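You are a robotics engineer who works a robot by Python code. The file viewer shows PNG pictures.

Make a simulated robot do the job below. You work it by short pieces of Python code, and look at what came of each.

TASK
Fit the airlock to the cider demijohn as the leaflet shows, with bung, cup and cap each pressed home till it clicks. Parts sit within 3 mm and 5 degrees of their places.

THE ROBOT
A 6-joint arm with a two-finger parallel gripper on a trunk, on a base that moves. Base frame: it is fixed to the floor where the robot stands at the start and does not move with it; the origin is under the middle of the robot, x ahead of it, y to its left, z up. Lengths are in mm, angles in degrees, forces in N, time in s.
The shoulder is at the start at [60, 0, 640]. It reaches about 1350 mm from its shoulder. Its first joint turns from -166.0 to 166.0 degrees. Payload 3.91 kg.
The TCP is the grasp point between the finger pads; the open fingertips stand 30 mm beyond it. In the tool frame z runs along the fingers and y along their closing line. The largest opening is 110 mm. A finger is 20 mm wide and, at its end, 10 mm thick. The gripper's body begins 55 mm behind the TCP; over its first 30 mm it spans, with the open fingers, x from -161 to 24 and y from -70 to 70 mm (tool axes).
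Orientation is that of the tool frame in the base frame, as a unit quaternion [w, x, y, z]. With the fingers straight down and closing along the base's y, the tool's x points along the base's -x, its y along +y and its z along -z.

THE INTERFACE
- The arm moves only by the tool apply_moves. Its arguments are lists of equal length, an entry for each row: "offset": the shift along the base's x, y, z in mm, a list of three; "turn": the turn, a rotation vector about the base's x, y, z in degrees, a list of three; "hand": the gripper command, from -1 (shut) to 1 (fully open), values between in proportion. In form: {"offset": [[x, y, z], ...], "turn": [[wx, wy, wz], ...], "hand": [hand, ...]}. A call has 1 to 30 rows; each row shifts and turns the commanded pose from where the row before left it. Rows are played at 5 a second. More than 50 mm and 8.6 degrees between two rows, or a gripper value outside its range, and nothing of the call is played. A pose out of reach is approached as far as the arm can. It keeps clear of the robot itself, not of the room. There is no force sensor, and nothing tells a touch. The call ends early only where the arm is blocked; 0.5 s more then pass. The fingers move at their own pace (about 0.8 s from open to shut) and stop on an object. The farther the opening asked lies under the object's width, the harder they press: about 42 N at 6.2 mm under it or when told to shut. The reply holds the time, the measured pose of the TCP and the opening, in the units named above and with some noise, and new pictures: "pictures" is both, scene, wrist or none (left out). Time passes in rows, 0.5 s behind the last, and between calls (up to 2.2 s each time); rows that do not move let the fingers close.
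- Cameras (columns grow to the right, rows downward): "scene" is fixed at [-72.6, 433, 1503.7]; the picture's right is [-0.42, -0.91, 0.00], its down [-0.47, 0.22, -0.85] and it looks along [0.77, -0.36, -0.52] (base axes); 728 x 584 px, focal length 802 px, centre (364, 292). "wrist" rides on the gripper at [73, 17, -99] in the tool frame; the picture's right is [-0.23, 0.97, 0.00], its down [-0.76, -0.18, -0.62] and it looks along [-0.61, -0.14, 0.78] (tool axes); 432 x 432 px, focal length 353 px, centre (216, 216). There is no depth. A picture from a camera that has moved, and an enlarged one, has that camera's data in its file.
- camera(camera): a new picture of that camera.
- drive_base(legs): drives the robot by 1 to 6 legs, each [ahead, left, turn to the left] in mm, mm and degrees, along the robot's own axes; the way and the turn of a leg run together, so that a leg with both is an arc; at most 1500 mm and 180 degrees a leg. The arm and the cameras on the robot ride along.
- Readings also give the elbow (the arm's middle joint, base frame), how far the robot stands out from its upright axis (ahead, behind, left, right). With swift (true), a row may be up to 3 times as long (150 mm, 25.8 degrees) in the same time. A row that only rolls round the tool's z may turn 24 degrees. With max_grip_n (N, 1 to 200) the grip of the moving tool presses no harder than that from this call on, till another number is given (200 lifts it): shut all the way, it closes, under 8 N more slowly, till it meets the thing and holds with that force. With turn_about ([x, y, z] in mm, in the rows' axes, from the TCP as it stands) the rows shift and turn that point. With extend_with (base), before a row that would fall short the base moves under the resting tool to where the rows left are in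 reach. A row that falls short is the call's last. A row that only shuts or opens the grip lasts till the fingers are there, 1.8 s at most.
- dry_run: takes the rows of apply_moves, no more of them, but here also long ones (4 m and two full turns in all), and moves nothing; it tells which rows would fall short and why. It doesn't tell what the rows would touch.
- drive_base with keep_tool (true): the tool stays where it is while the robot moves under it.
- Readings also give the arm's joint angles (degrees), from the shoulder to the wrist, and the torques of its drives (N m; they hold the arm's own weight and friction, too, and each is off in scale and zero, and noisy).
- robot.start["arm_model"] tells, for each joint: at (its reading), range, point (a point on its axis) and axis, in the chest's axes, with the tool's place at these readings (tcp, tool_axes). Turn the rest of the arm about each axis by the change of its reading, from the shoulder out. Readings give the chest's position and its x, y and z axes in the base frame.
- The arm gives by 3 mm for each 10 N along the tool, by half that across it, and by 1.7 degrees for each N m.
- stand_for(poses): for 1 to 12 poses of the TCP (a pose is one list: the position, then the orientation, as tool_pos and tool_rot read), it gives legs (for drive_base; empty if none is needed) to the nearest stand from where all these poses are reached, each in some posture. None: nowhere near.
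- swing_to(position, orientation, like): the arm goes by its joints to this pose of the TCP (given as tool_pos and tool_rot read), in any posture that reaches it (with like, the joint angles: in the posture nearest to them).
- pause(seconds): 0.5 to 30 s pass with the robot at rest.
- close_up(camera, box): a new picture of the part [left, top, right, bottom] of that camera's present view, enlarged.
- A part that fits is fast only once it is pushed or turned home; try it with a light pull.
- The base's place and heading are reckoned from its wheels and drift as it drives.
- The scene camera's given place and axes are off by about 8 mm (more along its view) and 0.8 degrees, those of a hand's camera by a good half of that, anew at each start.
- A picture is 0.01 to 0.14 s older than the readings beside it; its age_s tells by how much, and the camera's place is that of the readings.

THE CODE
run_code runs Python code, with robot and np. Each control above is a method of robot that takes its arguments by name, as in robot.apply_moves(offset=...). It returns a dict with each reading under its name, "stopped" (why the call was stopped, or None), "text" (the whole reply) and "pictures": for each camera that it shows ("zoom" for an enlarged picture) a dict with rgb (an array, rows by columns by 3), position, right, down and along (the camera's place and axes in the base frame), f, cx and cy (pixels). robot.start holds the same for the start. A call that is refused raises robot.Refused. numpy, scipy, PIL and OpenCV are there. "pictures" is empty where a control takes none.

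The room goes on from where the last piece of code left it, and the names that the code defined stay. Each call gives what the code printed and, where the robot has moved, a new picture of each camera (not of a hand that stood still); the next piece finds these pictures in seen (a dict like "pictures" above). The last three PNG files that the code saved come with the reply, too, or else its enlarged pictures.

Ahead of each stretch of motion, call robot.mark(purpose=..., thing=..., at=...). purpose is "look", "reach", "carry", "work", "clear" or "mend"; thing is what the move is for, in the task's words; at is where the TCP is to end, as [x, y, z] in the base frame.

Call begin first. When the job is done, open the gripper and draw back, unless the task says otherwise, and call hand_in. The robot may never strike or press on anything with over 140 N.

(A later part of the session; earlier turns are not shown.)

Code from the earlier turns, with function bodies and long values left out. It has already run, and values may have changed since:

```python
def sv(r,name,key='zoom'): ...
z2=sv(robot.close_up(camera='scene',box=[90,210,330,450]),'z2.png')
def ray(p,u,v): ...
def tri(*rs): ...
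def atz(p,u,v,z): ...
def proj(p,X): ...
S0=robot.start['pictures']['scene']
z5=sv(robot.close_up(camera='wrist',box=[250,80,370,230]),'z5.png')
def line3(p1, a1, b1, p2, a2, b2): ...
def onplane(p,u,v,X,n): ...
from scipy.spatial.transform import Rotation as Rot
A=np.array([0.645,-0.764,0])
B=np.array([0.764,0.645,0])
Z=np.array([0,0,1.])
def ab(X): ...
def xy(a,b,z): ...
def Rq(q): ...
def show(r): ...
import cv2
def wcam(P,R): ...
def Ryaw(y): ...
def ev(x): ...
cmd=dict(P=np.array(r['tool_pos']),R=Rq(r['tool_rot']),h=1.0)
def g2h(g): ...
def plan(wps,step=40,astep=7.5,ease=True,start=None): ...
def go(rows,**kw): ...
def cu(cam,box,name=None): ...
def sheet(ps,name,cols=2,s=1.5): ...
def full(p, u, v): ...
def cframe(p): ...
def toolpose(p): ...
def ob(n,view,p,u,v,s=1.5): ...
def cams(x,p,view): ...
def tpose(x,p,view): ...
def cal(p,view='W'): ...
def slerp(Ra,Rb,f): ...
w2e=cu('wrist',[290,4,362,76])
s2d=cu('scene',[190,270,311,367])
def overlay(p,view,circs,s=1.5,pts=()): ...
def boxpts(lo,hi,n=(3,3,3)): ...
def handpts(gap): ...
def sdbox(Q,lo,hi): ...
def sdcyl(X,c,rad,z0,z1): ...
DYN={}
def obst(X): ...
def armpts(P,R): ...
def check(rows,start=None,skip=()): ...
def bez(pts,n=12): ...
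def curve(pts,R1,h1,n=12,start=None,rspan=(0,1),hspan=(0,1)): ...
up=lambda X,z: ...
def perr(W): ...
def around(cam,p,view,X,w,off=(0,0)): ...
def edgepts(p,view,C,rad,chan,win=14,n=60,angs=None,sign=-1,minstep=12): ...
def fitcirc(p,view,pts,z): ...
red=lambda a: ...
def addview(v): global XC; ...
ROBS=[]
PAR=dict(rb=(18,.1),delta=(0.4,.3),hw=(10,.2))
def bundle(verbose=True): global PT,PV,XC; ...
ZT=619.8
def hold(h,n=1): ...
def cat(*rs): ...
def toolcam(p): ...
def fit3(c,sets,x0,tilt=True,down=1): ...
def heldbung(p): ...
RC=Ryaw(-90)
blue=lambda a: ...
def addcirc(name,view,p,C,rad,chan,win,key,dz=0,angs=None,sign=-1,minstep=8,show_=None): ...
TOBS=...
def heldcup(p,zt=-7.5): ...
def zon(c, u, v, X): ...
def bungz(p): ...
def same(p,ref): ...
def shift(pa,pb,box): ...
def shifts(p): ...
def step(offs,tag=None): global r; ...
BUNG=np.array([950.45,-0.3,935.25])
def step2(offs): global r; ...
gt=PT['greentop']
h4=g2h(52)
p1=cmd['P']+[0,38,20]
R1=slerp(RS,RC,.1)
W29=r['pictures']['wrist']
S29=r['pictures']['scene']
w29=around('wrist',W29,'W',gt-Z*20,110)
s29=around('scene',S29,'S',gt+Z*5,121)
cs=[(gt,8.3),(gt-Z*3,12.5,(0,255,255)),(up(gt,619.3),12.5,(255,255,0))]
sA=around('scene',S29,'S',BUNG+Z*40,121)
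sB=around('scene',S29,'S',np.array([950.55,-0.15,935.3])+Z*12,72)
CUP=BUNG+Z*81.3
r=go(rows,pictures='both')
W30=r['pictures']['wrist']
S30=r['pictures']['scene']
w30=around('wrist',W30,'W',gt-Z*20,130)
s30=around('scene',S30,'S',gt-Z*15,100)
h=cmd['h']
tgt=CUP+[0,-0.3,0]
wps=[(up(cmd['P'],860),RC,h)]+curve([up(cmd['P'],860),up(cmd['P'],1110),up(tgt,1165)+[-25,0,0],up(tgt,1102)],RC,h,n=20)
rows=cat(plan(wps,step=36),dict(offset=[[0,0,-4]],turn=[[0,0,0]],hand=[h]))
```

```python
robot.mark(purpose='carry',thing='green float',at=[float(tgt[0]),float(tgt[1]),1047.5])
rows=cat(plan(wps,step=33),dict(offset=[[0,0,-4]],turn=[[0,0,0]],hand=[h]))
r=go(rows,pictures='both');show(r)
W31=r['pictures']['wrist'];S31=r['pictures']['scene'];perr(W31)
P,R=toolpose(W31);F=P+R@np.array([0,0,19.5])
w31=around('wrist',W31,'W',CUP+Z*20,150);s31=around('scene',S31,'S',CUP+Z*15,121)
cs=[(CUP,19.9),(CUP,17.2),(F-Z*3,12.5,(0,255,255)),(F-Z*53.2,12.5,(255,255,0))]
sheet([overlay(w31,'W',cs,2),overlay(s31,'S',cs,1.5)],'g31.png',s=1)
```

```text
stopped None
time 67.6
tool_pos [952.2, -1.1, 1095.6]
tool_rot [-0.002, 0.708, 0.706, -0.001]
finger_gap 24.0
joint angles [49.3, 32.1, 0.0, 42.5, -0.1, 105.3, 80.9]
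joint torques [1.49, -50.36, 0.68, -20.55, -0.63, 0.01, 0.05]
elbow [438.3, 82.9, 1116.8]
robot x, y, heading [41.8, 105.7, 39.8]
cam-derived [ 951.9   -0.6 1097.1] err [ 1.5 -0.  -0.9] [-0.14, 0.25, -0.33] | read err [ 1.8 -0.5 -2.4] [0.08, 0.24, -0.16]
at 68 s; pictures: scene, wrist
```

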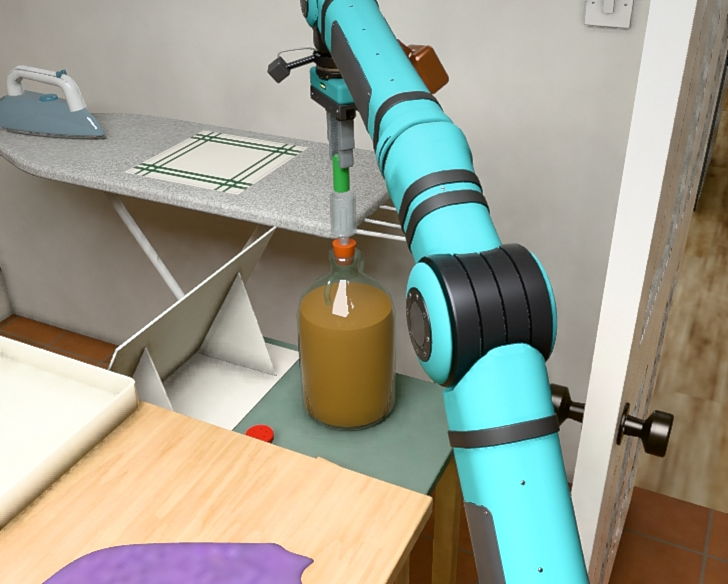

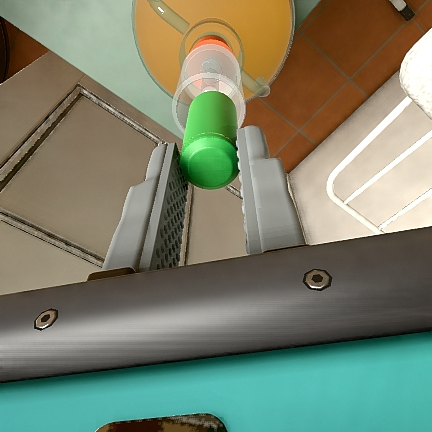

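View /workdir/runs/start0/g31.png

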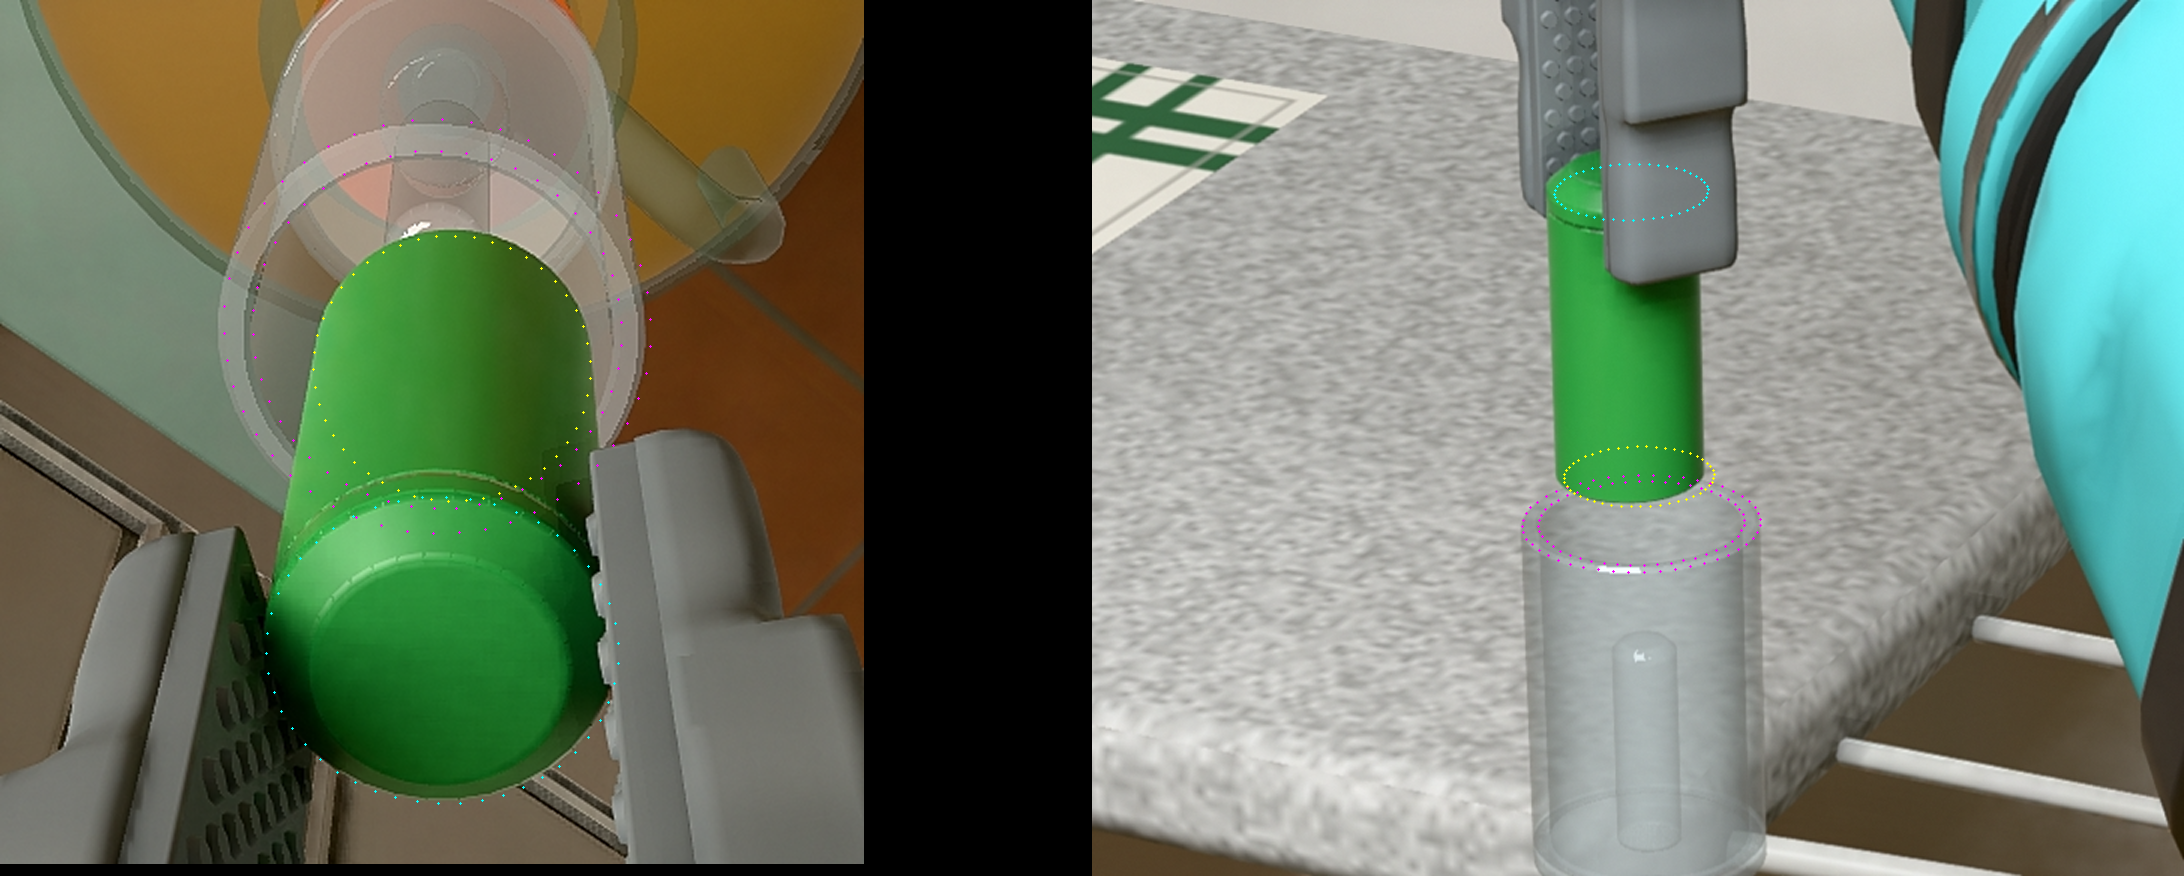

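```python
r=go(dict(offset=[[-1.4,-.7,-5],[-.4,-.15,-10],[0,0,-12],[0,0,-11],[0,0,-6.5],[0,0,-3]],turn=[[0,-.1,0.1],[0,-.1,0.1]]+[[0,0,0]]*4,hand=[h]*6),pictures='both');show(r)
W32=r['pictures']['wrist'];S32=r['pictures']['scene'];perr(W32)
P,R=toolpose(W32);F=P+R@np.array([0,0,19.5])
w32=around('wrist',W32,'W',CUP-Z*12,170);s32=around('scene',S32,'S',CUP-Z*15,100)
cs=[(CUP,19.9),(CUP,17.2),(CUP-Z*42,12.5,(255,255,0))]
sheet([cv2.resize(w32['rgb'],None,fx=2,fy=2,interpolation=cv2.INTER_CUBIC),overlay(s32,'S',cs,1.5)],'g32.png',s=1)
```

```text
stopped None
time 69.3
tool_pos [951.5, -3.3, 1050.7]
tool_rot [0.003, 0.708, 0.707, -0.001]
finger_gap 24.0
joint angles [49.4, 29.7, 0.0, 51.6, -0.2, 98.2, 80.8]
joint torques [2.3, -49.33, 0.55, -21.21, -0.54, -0.12, 0.05]
elbow [417.9, 86.5, 1131.2]
robot x, y, heading [41.8, 105.7, 39.8]
cam-derived [ 951.8   -2.7 1050.5] err [ 3.1 -1.2 -0. ] [-0.31, 0.15, -0.38] | read err [ 2.8 -1.9  0.2] [-0.32, 0.04, -0.28]
at 69 s; pictures: scene, wrist
```

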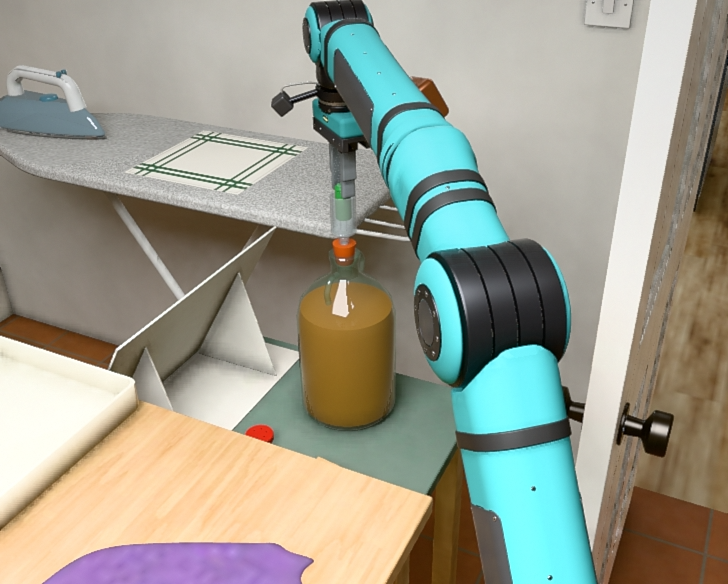

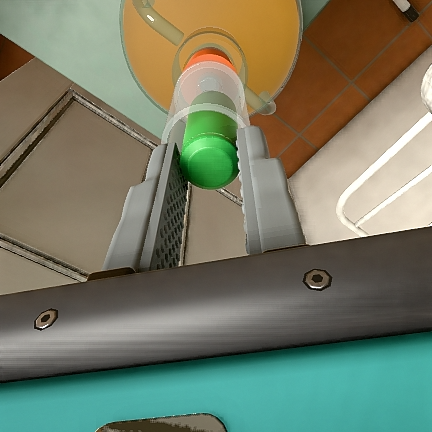

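View /workdir/runs/start0/g32.png

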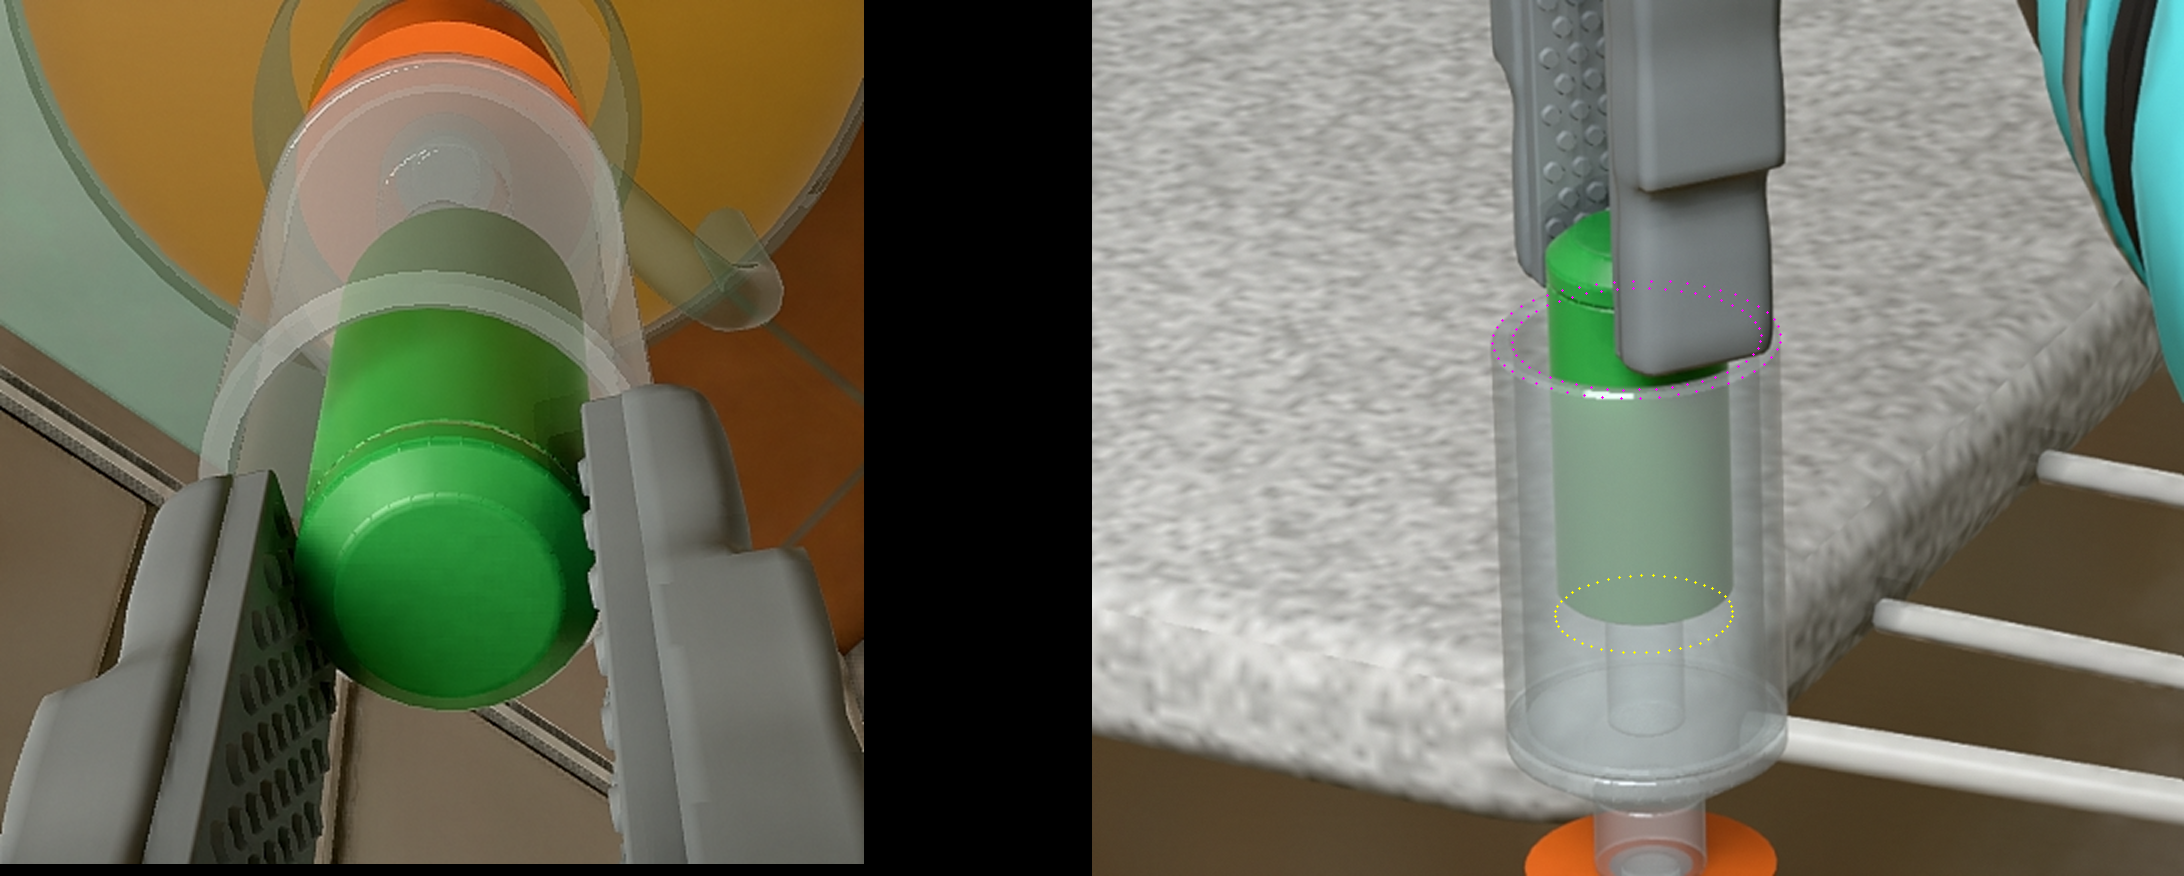

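```python
r=go(dict(offset=[[-1.2,.7,-2],[-.6,.4,-1.6]],turn=[[0.1,0,0]]*2,hand=[h]*2),pictures='both');show(r)
W33=r['pictures']['wrist'];S33=r['pictures']['scene'];perr(W33)
w33=around('wrist',W33,'W',CUP-Z*12,170);s33=around('scene',S33,'S',CUP-Z*15,100)
sheet([cv2.resize(w33['rgb'],None,fx=2,fy=2,interpolation=cv2.INTER_CUBIC),overlay(s33,'S',cs,1.5)],'g32.png',s=1)
```

```text
stopped None
time 69.9
tool_pos [949.0, -0.3, 1048.0]
tool_rot [0.002, 0.708, 0.706, 0.003]
finger_gap 24.0
joint angles [49.4, 29.2, 0.0, 52.6, 0.2, 97.5, 80.8]
joint torques [0.78, -46.3, 0.23, -19.06, -0.42, 0.3, 0.02]
elbow [412.7, 88.1, 1136.4]
robot x, y, heading [41.8, 105.7, 39.8]
cam-derived [ 948.8   -0.5 1048.3] err [ 1.9 -0.2  1.4] [-0.19, -0.11, -0.48] | read err [2.1 0.  1.1] [-0.12, -0.2, -0.36]
at 70 s; pictures: scene, wrist
```

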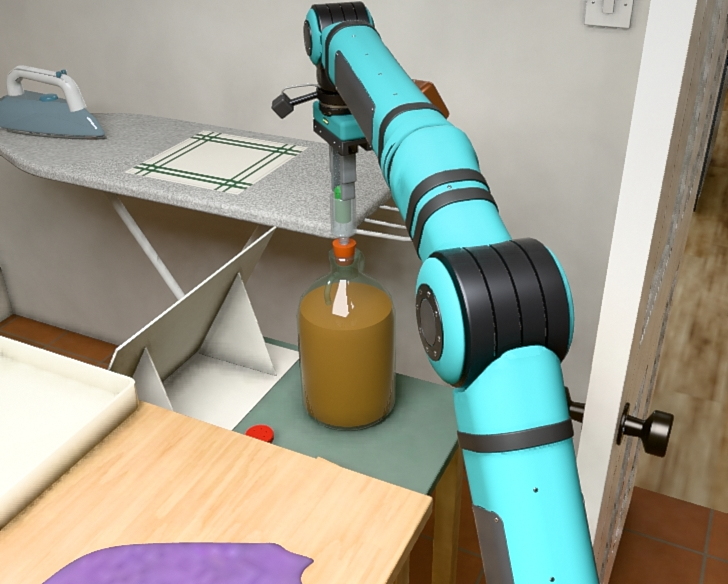

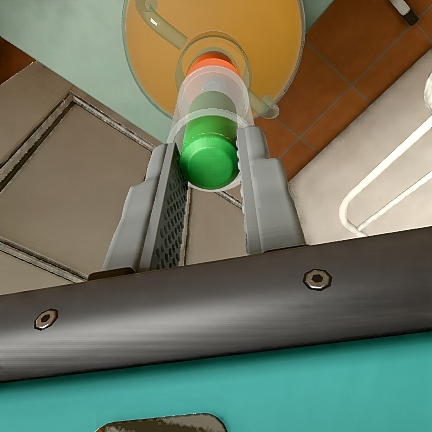

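View /workdir/runs/start0/g32.png

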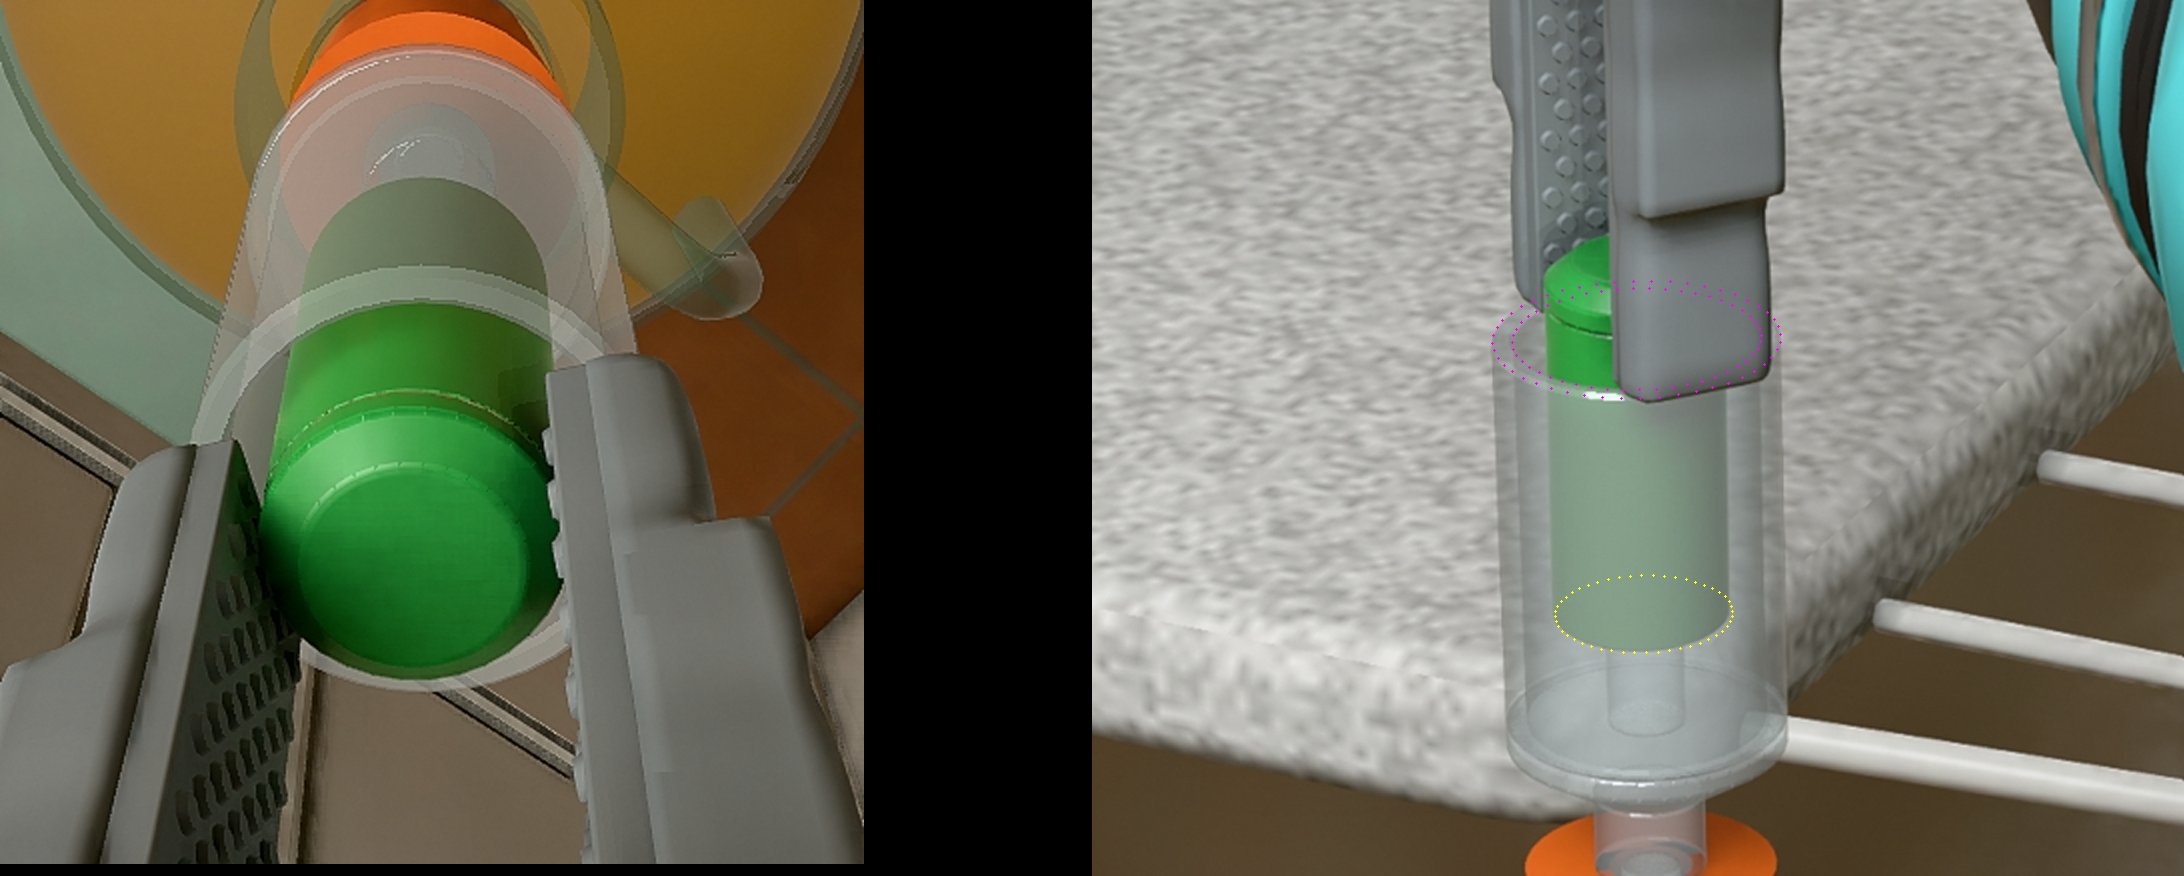

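```python
robot.mark(purpose='clear',thing='green float',at=[950.0,-0.5,1049.0])
r=go(dict(offset=[[0.2,-0.2,1.0],[0,0,0],[0,0,0]],turn=[[0,0,0]]*3,hand=[h,h,g2h(36)]),pictures='both');show(r)
W34=r['pictures']['wrist'];S34=r['pictures']['scene'];perr(W34)
w34=around('wrist',W34,'W',CUP-Z*12,170);s34=around('scene',S34,'S',CUP-Z*15,100)
cs=[(CUP,19.9),(CUP-Z*58,12.5,(255,255,0)),(CUP-Z*7.8,12.5,(0,255,255))]
sheet([cv2.resize(w34['rgb'],None,fx=2,fy=2,interpolation=cv2.INTER_CUBIC),overlay(s34,'S',cs,1.5)],'g32.png',s=1)
```

```text
stopped None
time 70.8
tool_pos [949.5, 0.1, 1048.0]
tool_rot [0.001, 0.709, 0.706, 0.002]
finger_gap 35.8
joint angles [49.4, 29.4, 0.0, 52.4, 0.1, 97.8, 80.8]
joint torques [0.96, -47.02, 1.16, -20.52, -0.53, 0.06, 0.16]
elbow [415.6, 85.2, 1135.0]
robot x, y, heading [41.8, 105.7, 39.8]
cam-derived [ 950.6   -1.3 1048.8] err [ 3.6 -0.7  0.9] [-0.02, 0.04, -0.31] | read err [2.4 0.6 0.1] [-0.12, -0.04, -0.44]
at 71 s; pictures: scene, wrist
```

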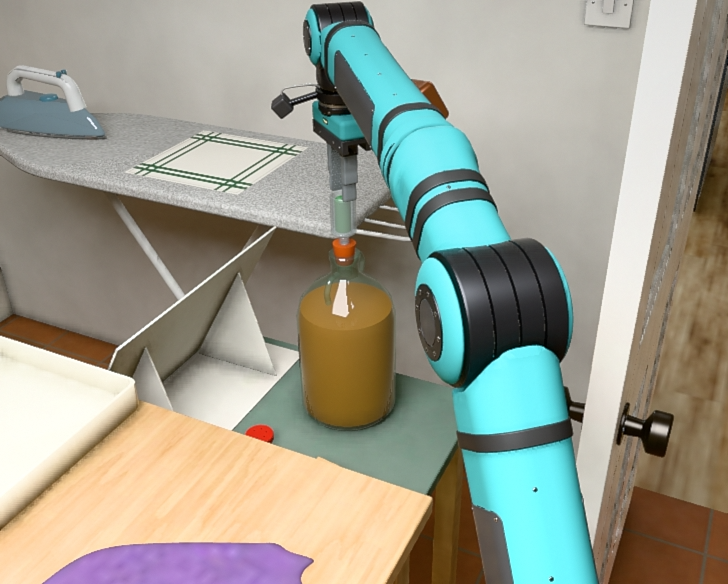

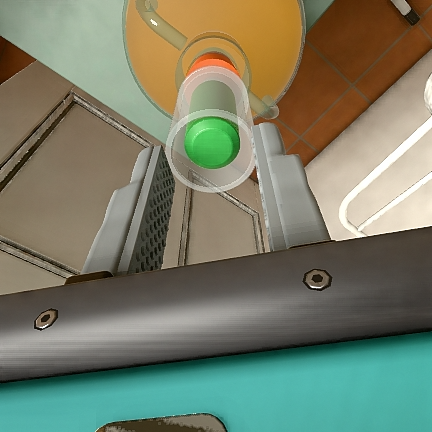

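View /workdir/runs/start0/g32.png

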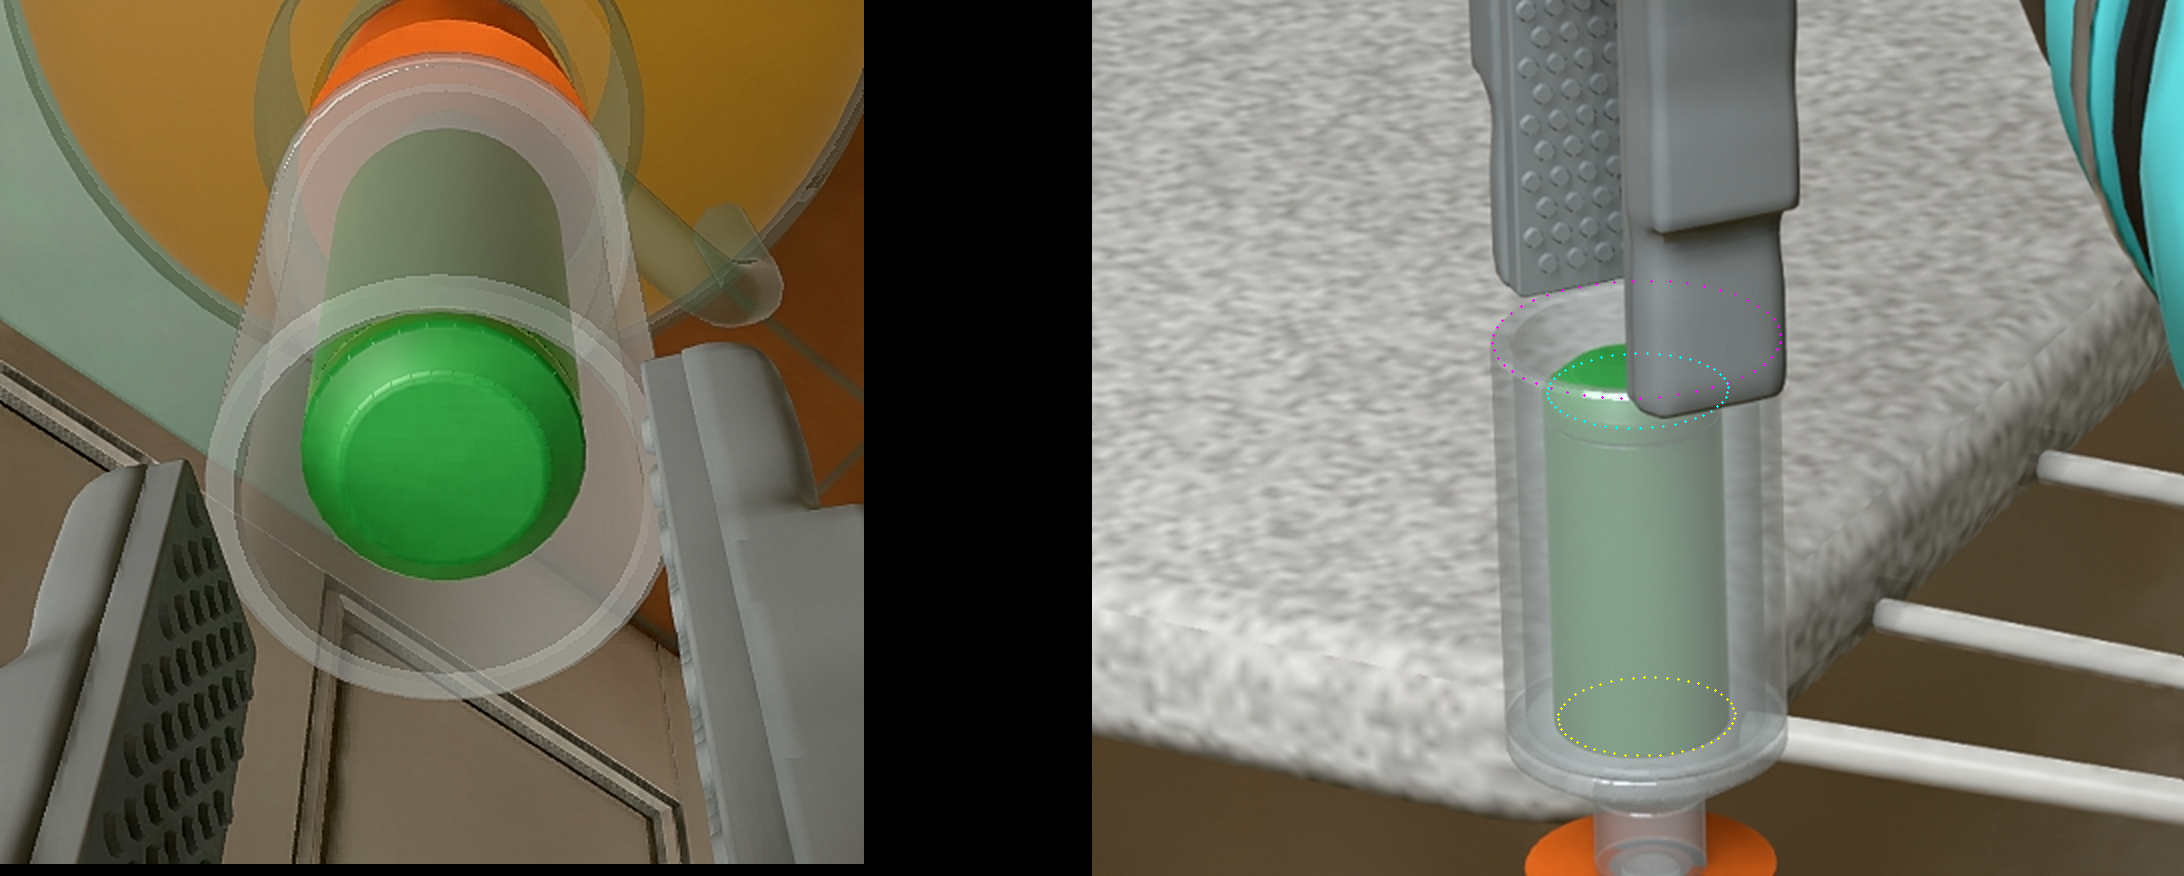

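```python
cp=PT['captop'];blk=atz(cal(z5,'W0'),334,238,653.3);print('black bung',blk,ab(blk),'leaflet base corner',ab(atz(cal(w2e,'W2'),(942-648)/1.5,(974-648)/1.5,622)))
DYN['black']=(blk,20,ZT,655)
cS_=cal(s2d,'S');toe=atz(cal(S0,'S'),276,375,622);print('toe',ab(toe),'apex',ab(onplane(cS_,(1280-910)/1.25,(750-730)/1.25,toe,A)))
o_=onplane(cal(z2,'S'),209,335,xy(0,953,0),B);print('left apex',ab(o_))
for yaw in range(-120,-171,-10):
    Ry=Ryaw(yaw);s_=dict(P=up(cp,720),R=Ry,h=g2h(66));print(yaw,end=' ');check(plan([(up(cp,651),Ry,g2h(66))],start=s_),start=s_)
```

```text
black bung [825.9 199.1 653.3] [380.6 759.4 653.3] leaflet base corner [712.1 868.7 622. ]
toe [629.8 881.9 622. ] apex [629.8 939.9 825.7]
left apex [386.5 952.7 817.7]
-120 2 rows; reach 882 [((-33.0, 1), ('box', 'jar')), ((9.8, 0), ('cam', 'leaf')), ((33.6, 1), ('wrist', 'leaf')), ((35.7, 0), ('wrist', 'jar')), ((36.9, 0), ('fore', 'leaf')), ((37.4, 1), ('fing', 'black')), ((39.0, 1), ('fore', 'jar'))]
-130 2 rows; reach 882 [((-10.5, 1), ('box', 'jar')), ((11.4, 0), ('cam', 'leaf')), ((34.3, 1), ('wrist', 'leaf')), ((34.8, 1), ('body', 'jar')), ((35.6, 0), ('wrist', 'jar')), ((36.9, 0), ('fore', 'leaf')), ((39.0, 1), ('fore', 'jar'))]
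-140 2 rows; reach 882 [((7.9, 0), ('box', 'jar')), ((15.7, 0), ('cam', 'leaf')), ((30.8, 1), ('body', 'jar')), ((33.5, 1), ('wrist', 'leaf')), ((36.2, 0), ('wrist', 'jar')), ((36.9, 0), ('fore', 'leaf')), ((39.0, 1), ('fore', 'jar'))]
-150 2 rows; reach 882 [((17.1, 0), ('cam', 'leaf')), ((21.9, 1), ('box', 'jar')), ((29.5, 1), ('body', 'jar')), ((33.8, 1), ('wrist', 'leaf')), ((35.4, 0), ('wrist', 'jar')), ((36.9, 0), ('fore', 'leaf')), ((39.0, 1), ('fore', 'jar'))]
-160 2 rows; reach 882 [((21.1, 0), ('cam', 'leaf')), ((31.0, 1), ('body', 'jar')), ((31.1, 1), ('box', 'jar')), ((33.6, 1), ('wrist', 'leaf')), ((36.9, 0), ('fore', 'leaf')), ((36.9, 1), ('wrist', 'jar')), ((39.0, 1), ('fore', 'jar'))]
-170 2 rows; reach 882 [((27.6, 0), ('cam', 'leaf')), ((34.2, 1), ('wrist', 'leaf')), ((34.5, 1), ('body', 'jar')), ((35.4, 1), ('wrist', 'jar')), ((36.9, 0), ('fore', 'leaf')), ((39.0, 1), ('fore', 'jar')), ((39.3, 0), ('box', 'jar'))]
at 71 s; pictures: none, as the robot has not moved
```

```python
RK=Ryaw(-158);h5=g2h(66)
cmd['P']=np.array([950.0,-0.6,1048.4]);cmd['R']=Rot.from_rotvec(np.radians([-.1,0,-.35]))*cmd['R']
DYN['cap']=(cp,24,ZT,631)
via=xy(440,780,860)
w1=curve([cmd['P'],cmd['P']+[0,0,50],up(via,1110),via],RK,h5,n=16,rspan=(.1,.9))
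s1=dict(P=via,R=RK,h=h5)
w2=curve([via,up(via,750),xy(455,800,725),up(cp,692)],RK,h5,n=10,start=s1)
rowsK=plan(w1+w2,step=33,astep=7.5);check(rowsK);print(robot.dry_run(**rowsK)['text'])
P_=cmd['P'].copy()
for o in rowsK['offset']: P_=P_+o;print(ab(P_),end=' ')
```

```text
19 rows; reach 1073 [((8.7, 0), ('fing', 'cupon')), ((21.0, 16), ('cam', 'leaf')), ((29.7, 18), ('box', 'jar')), ((30.5, 18), ('body', 'jar')), ((32.7, 18), ('fing', 'cap')), ((33.5, 18), ('wrist', 'leaf')), ((36.5, 18), ('wrist', 'jar'))]
every row is in reach
[ 607.2  727.3 1062.9] [ 594.2  731.4 1072.2] [ 577.5  736.6 1076.5] [ 557.7  742.8 1076.5] [ 535.8  749.7 1070.5] [ 513.5  756.7 1058.5] [ 492.   763.4 1039.2] [ 473.6  769.2 1013.4] [460.  773.5 984.6] [450.5 776.5 954. ] [444.5 778.3 922.4] [441.2 779.4 890.3] [439.9 779.8 858.1] [440.5 780.6 825.8] [442.4 783.2 793.8] [446.1 788.3 762.1] [453.  797.8 732.1] [462.8 812.1 705. ] [468.2 820.1 692. ]
at 71 s; pictures: scene, wrist
```

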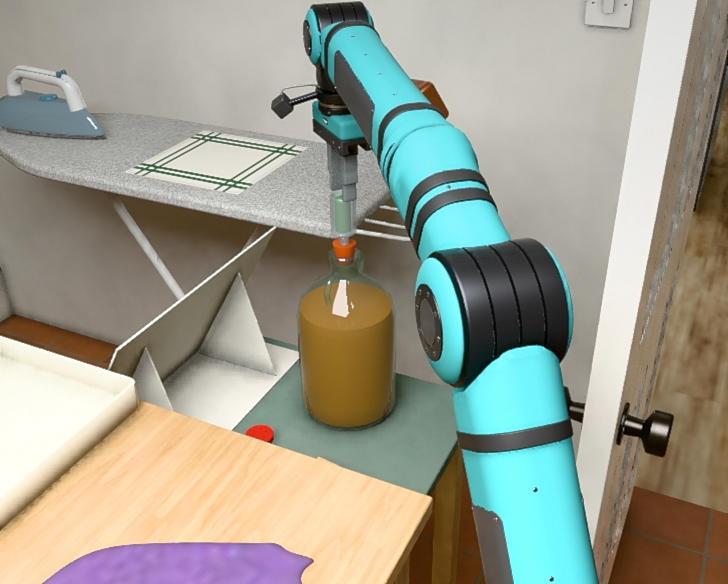

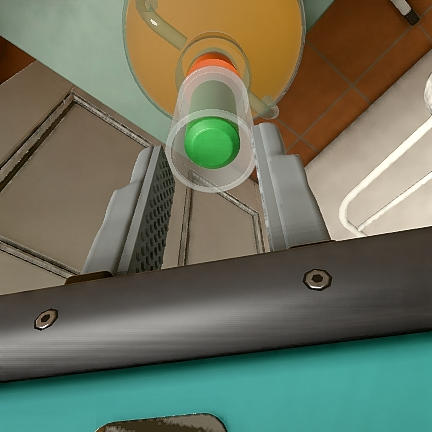

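```python
r0=dict(offset=[[0,0,9]],turn=[[0,0,0]],hand=[cmd['h']]);s0=dict(P=cmd['P']+[0,0,9],R=cmd['R'],h=cmd['h'])
w1=curve([s0['P'],s0['P']+[0,0,42],up(via,1110),via],RK,h5,n=16,rspan=(.1,.9),start=s0)
rowsK=cat(r0,plan(w1+w2,step=32,astep=7.5,start=s0));check(rowsK)
robot.mark(purpose='reach',thing='cap',at=[float(cp[0]),float(cp[1]),651.0])
r=go(rowsK,pictures='both');show(r)
W35=r['pictures']['wrist'];S35=r['pictures']['scene'];perr(W35)
w35=around('wrist',W35,'W',cp-Z*3,150);s35=around('scene',S35,'S',cp+Z*25,121)
cs=[(cp,23),(up(cp,619.3),23.5,(255,255,0))]
sheet([overlay(w35,'W',cs,2),overlay(s35,'S',cs,1.5)],'g35.png',s=1)
```

```text
20 rows; reach 1077 [((5.9, 0), ('fing', 'cupon')), ((21.2, 17), ('cam', 'leaf')), ((29.7, 19), ('box', 'jar')), ((30.5, 19), ('body', 'jar')), ((32.7, 19), ('fing', 'cap')), ((33.5, 19), ('wrist', 'leaf')), ((36.5, 19), ('wrist', 'jar'))]
stopped None
time 75.3
tool_pos [925.7, 170.5, 690.2]
tool_rot [0.002, 0.982, 0.191, -0.003]
finger_gap 65.8
joint angles [38.0, 29.9, 0.0, 89.6, -0.3, 60.4, 160.1]
joint torques [0.4, -48.68, -0.26, -19.92, -0.46, 0.13, -0.03]
elbow [423.0, 150.6, 1132.8]
robot x, y, heading [41.8, 105.7, 39.8]
cam-derived [926.4 169.3 691.1] err [-2.4 -2.  -0.9] [-0.22, 0.12, 0.05] | read err [-3.1 -0.8 -1.8] [-0.29, 0.29, 0.01]
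at 75 s; pictures: scene, wrist
```

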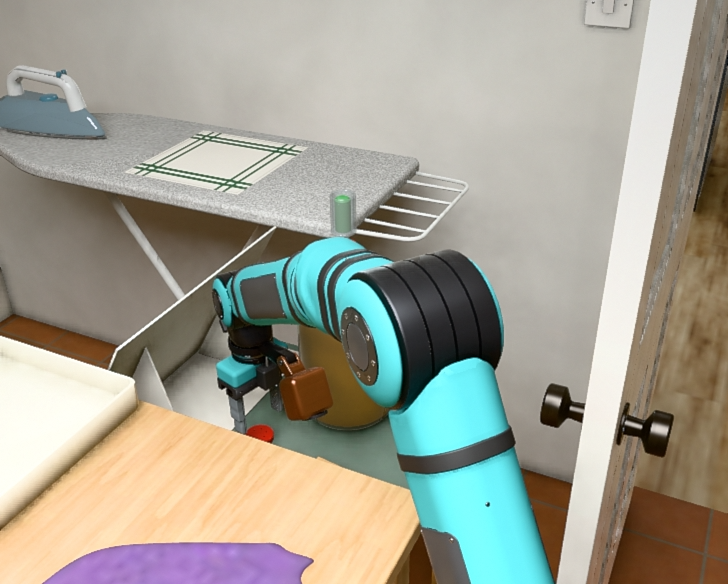

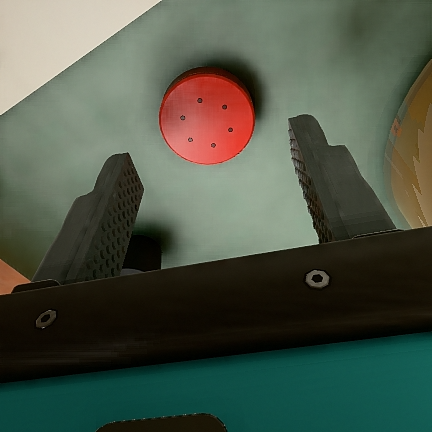

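View /workdir/runs/start0/g35.png

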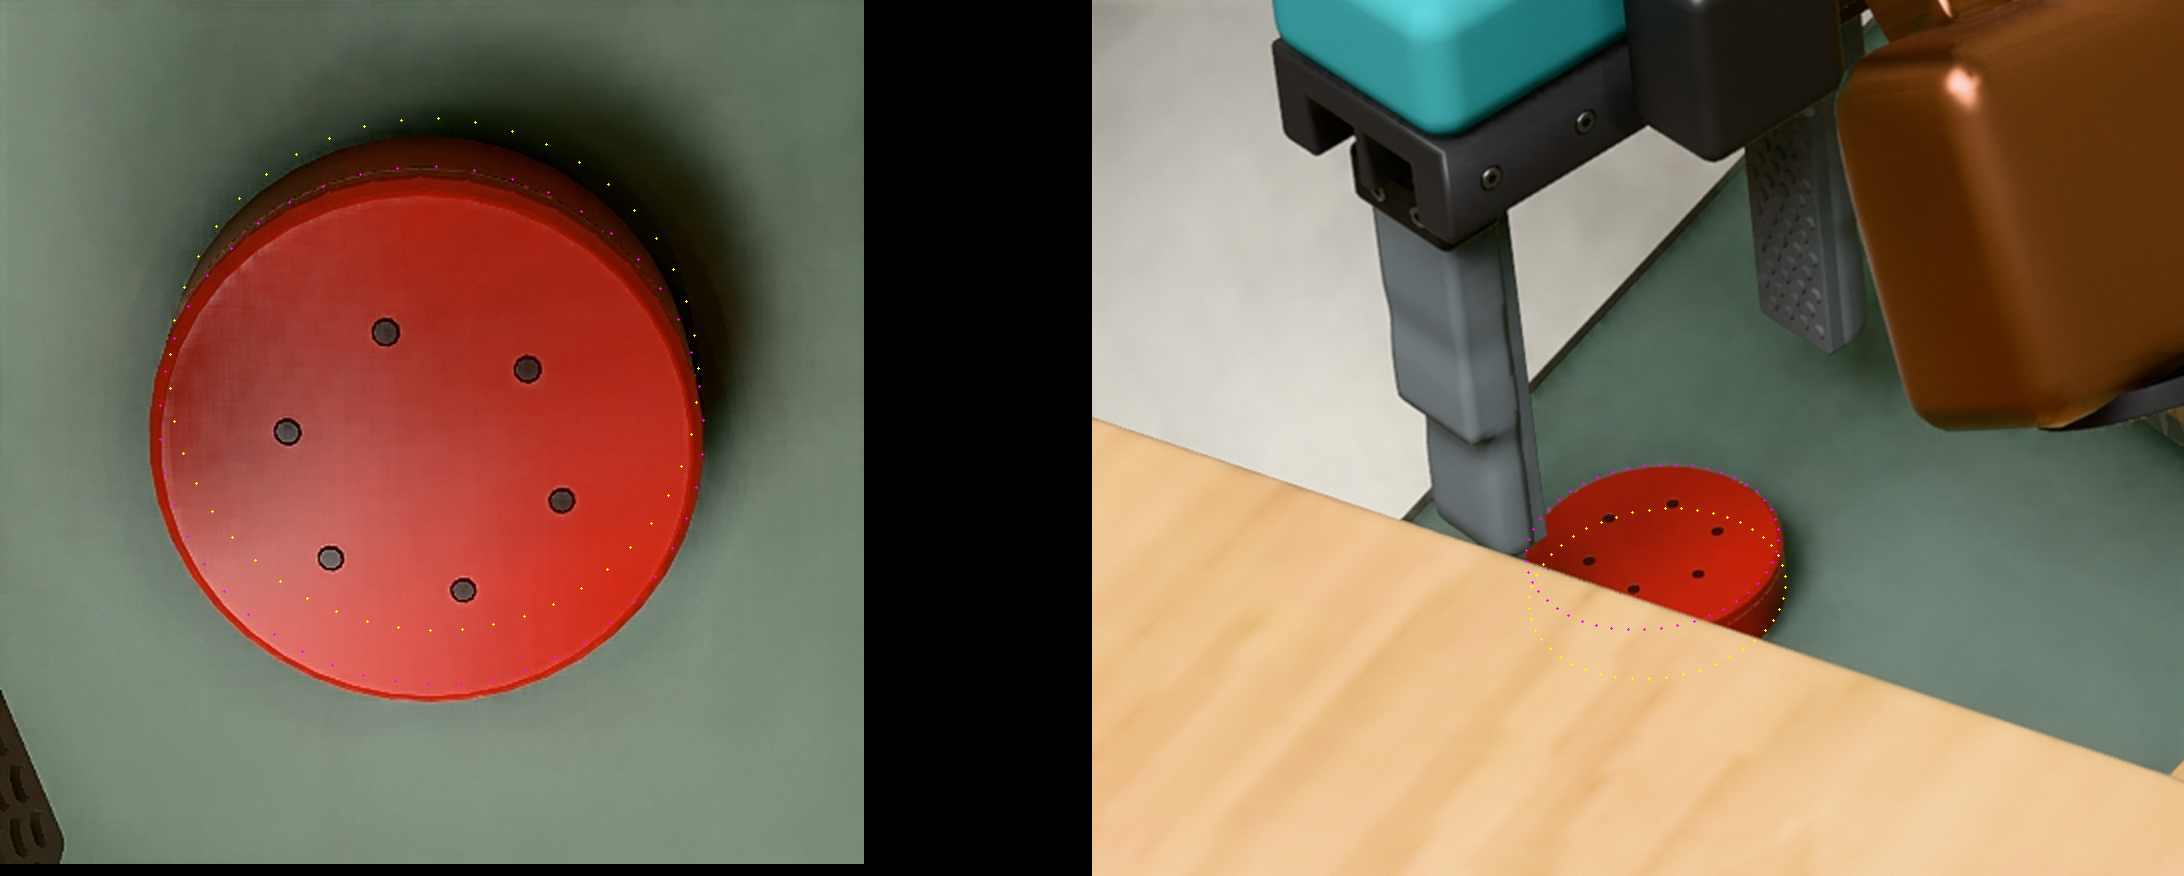

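```python
addview('W35');PAR['rdot']=(12,.5);PAR['rcap']=(23.4,.5)
dw=np.array([[386,332],[528,369],[562,500.5],[463.5,590],[330.5,558],[287.5,432]])/2
ds=(np.array([[1672.5,504],[1717.5,531],[1698,574],[1634,589.5],[1589,561.5],[1609,518.5]])-[1092,0])/1.5
ROBS+= [('captop','W35',w35,dw,'rdot',0),('captop','S',s35,ds,'rdot',0)]
TOBS+=[(np.array([-9.8,33.7,30.]),'W35',W35,s35,(1829-1092)/1.5,353/1.5,.4),(np.array([9.8,33.7,30.]),'W35',W35,s35,(1759-1092)/1.5,308/1.5,.5),(np.array([-9.8,-33.7,30.]),'W35',W35,s35,(1547-1092)/1.5,535/1.5,.5)]
XC_old=XC.copy();PT_old=dict(PT)
bundle(False)
P,R=tpose(XC,W35,'W35');cp=PT['captop'];print('tool',P,'cmd',cmd['P'],'cap - tool',cp-P,'read',r['tool_pos'])
c=cal(w35,'W35')
for dz in (1,):
    pts=edgepts(w35,'W35',cp-Z*dz,23.5,lambda a:a[...,0]-a[...,1],8,angs=np.arange(110,300,5));print(fitcirc(w35,'W35',pts,cp[2]-dz))
for z in (617,618,619,620,621): print(z,np.linalg.norm((atz(c,435/2,137/2,z)-cp)[:2]))
```

```text
wrist [-1.7  1.8 -4.8] [0.13, 0.17, -0.23] scene [-1.5  8.4  4.7] [0.23, -0.98, -0.21] drift [ 0.4  1.5 -0.1] cost 28.705662992510845 {'rb': 17.98, 'delta': 0.84, 'hw': 9.73, 'rco': 19.91, 'rci': 17.22, 'rdot': 12.01, 'rcap': 23.4}
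W0 [0.  0.2 0.6] [0.03, -0.03, -0.02]
W1 [-0.7  0.5 -1. ] [0.04, 0.04, -0.03]
W2 [ 0.3  0.2 -1.1] [0.05, -0.05, -0.01]
W3 [-0.2  0.2  0.9] [0.01, -0.02, 0.0]
W9 [ 0.3 -1.3  0.4] [0.01, 0.01, 0.03]
W35 [ 0.3 -0.  -0. ] [-0.01, -0.0, 0.0]
blk++ [817.2 110.5 646.8] ab [442.7 695.6 646.8] sd [0.6 0.6 1. ]
blk++b [817.2 110.4 619.3] ab [442.8 695.5 619.3] sd [0.7 0.7 1.5]
blk+- [749.7  68.8 646.8] ab [431.  617.2 646.8] sd [0.7 0.7 1. ]
blk-- [708.  136.6 647.2] ab [352.3 629.  647.2] sd [0.7 0.7 1.3]
bungtop [811.2 -74.9 653.3] ab [580.5 571.4 653.3] sd [0.7 0.7 0.8]
captop [927.7 171.6 631.4] ab [467.3 819.4 631.4] sd [0.8 0.6 0.8]
cuptop [762.6 123.7 728.3] ab [397.4 662.4 728.3] sd [0.6 0.6 0.6]
greentop [770.4   5.1 672.5] ab [493.  591.9 672.5] sd [0.6 0.7 0.9]
leafL [888.8 367.7 882.5] ab [292.3 916.2 882.5] sd [0.8 0.8 1.1]
leafR [1154.6   42.2  882.5] ab [712.5 909.3 882.5] sd [1.1 1.5 1.1]
neck [950.3  -0.2 918.3] ab [613.1 725.8 918.3] sd [1.3 1.1 1.3]
tabc [ 865.  -221.   618.6] ab [726.8 518.3 618.6] sd [1.2 1.5 1.6]
tool [926.7 169.3 691.1] cmd [928.8 171.3 692. ] cap - tool [  1.    2.3 -59.7] read [925.7, 170.5, 690.2]
(array([927.7, 171.6,  23.6]), np.float64(0.018862692165129147))
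617 22.78098511640083
618 23.062197141027898
619 23.343412160359776
620 23.624630067454124
621 23.90585076039995
at 75 s; pictures: none, as the robot has not moved
```

```python
cmd['P']=P.copy();cmd['R']=Rot.from_rotvec(np.radians([-.22,.17,0]))*cmd['R']
g=up(cp,652.6)+[0.8,0,0]
rows=cat(plan([(up(g,670),RK,g2h(62)),(g,RK,g2h(58))],step=14),hold(g2h(58)),hold(g2h(40)))
r=go(rows,pictures='both');show(r)
W36=r['pictures']['wrist'];S36=r['pictures']['scene'];perr(W36)
w36=around('wrist',W36,'W',cp-Z*3,170)
def heldcap(p,z0=20.5):
    a=p['rgb'].astype(np.float32);P,R=toolpose(p);C=P+R@np.array([0,0,z0]);c=cal(p,'W')
    m=((a[...,0]-a[...,1])<18).astype(np.uint8);n,lab,stt,cen=cv2.connectedComponentsWithStats(m)
    pts=[cen[i]+.5 for i in range(1,n) if 40<stt[i,4]<500 and abs(np.linalg.norm((atz(c,*cen[i],C[2])-C)[:2])-12)<4]
    rim=edgepts(p,'W',C-Z*1,23.6,lambda a:a[...,0]-a[...,1],14,angs=np.degrees(np.arctan2(-R[1,0],-R[0,0]))+np.arange(-40,60,4))
    x,t,e=fit3(toolcam(p),[(np.array(pts),12.01,0),(rim,23.6,1)],[0,0,z0]);x2,_,e2=fit3(toolcam(p),[(np.array(pts),12.01,0),(rim,23.6,1)],[0,0,z0],tilt=False)
    print('cap in tool',len(pts),x.round(2).tolist(),t,e,'level',x2.round(2).tolist(),e2);return x2
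hk=heldcap(w36);sheet([w36],'g36.png',cols=1,s=2)
```

```text
stopped None
time 76.9
tool_pos [929.9, 174.1, 652.4]
tool_rot [0.001, 0.982, 0.191, 0.001]
finger_gap 45.8
joint angles [37.8, 31.8, 0.0, 90.9, -0.1, 56.9, 160.2]
joint torques [0.89, -49.83, -0.28, -19.54, -0.56, 0.17, 0.12]
elbow [437.5, 155.7, 1117.6]
robot x, y, heading [41.8, 105.7, 39.8]
cam-derived [930.3 172.4 652.5] err [ 1.8  0.8 -0.1] [-0.21, -0.12, 0.0] | read err [ 1.4  2.5 -0.2] [-0.09, -0.13, 0.01]
cap in tool 3 [-2.89, -0.21, 21.93] [-0.1  0.1] 0.023684031710061504 level [-2.8, -0.16, 21.77] 0.024542126358303662
at 77 s; pictures: scene, wrist, g36.png
```

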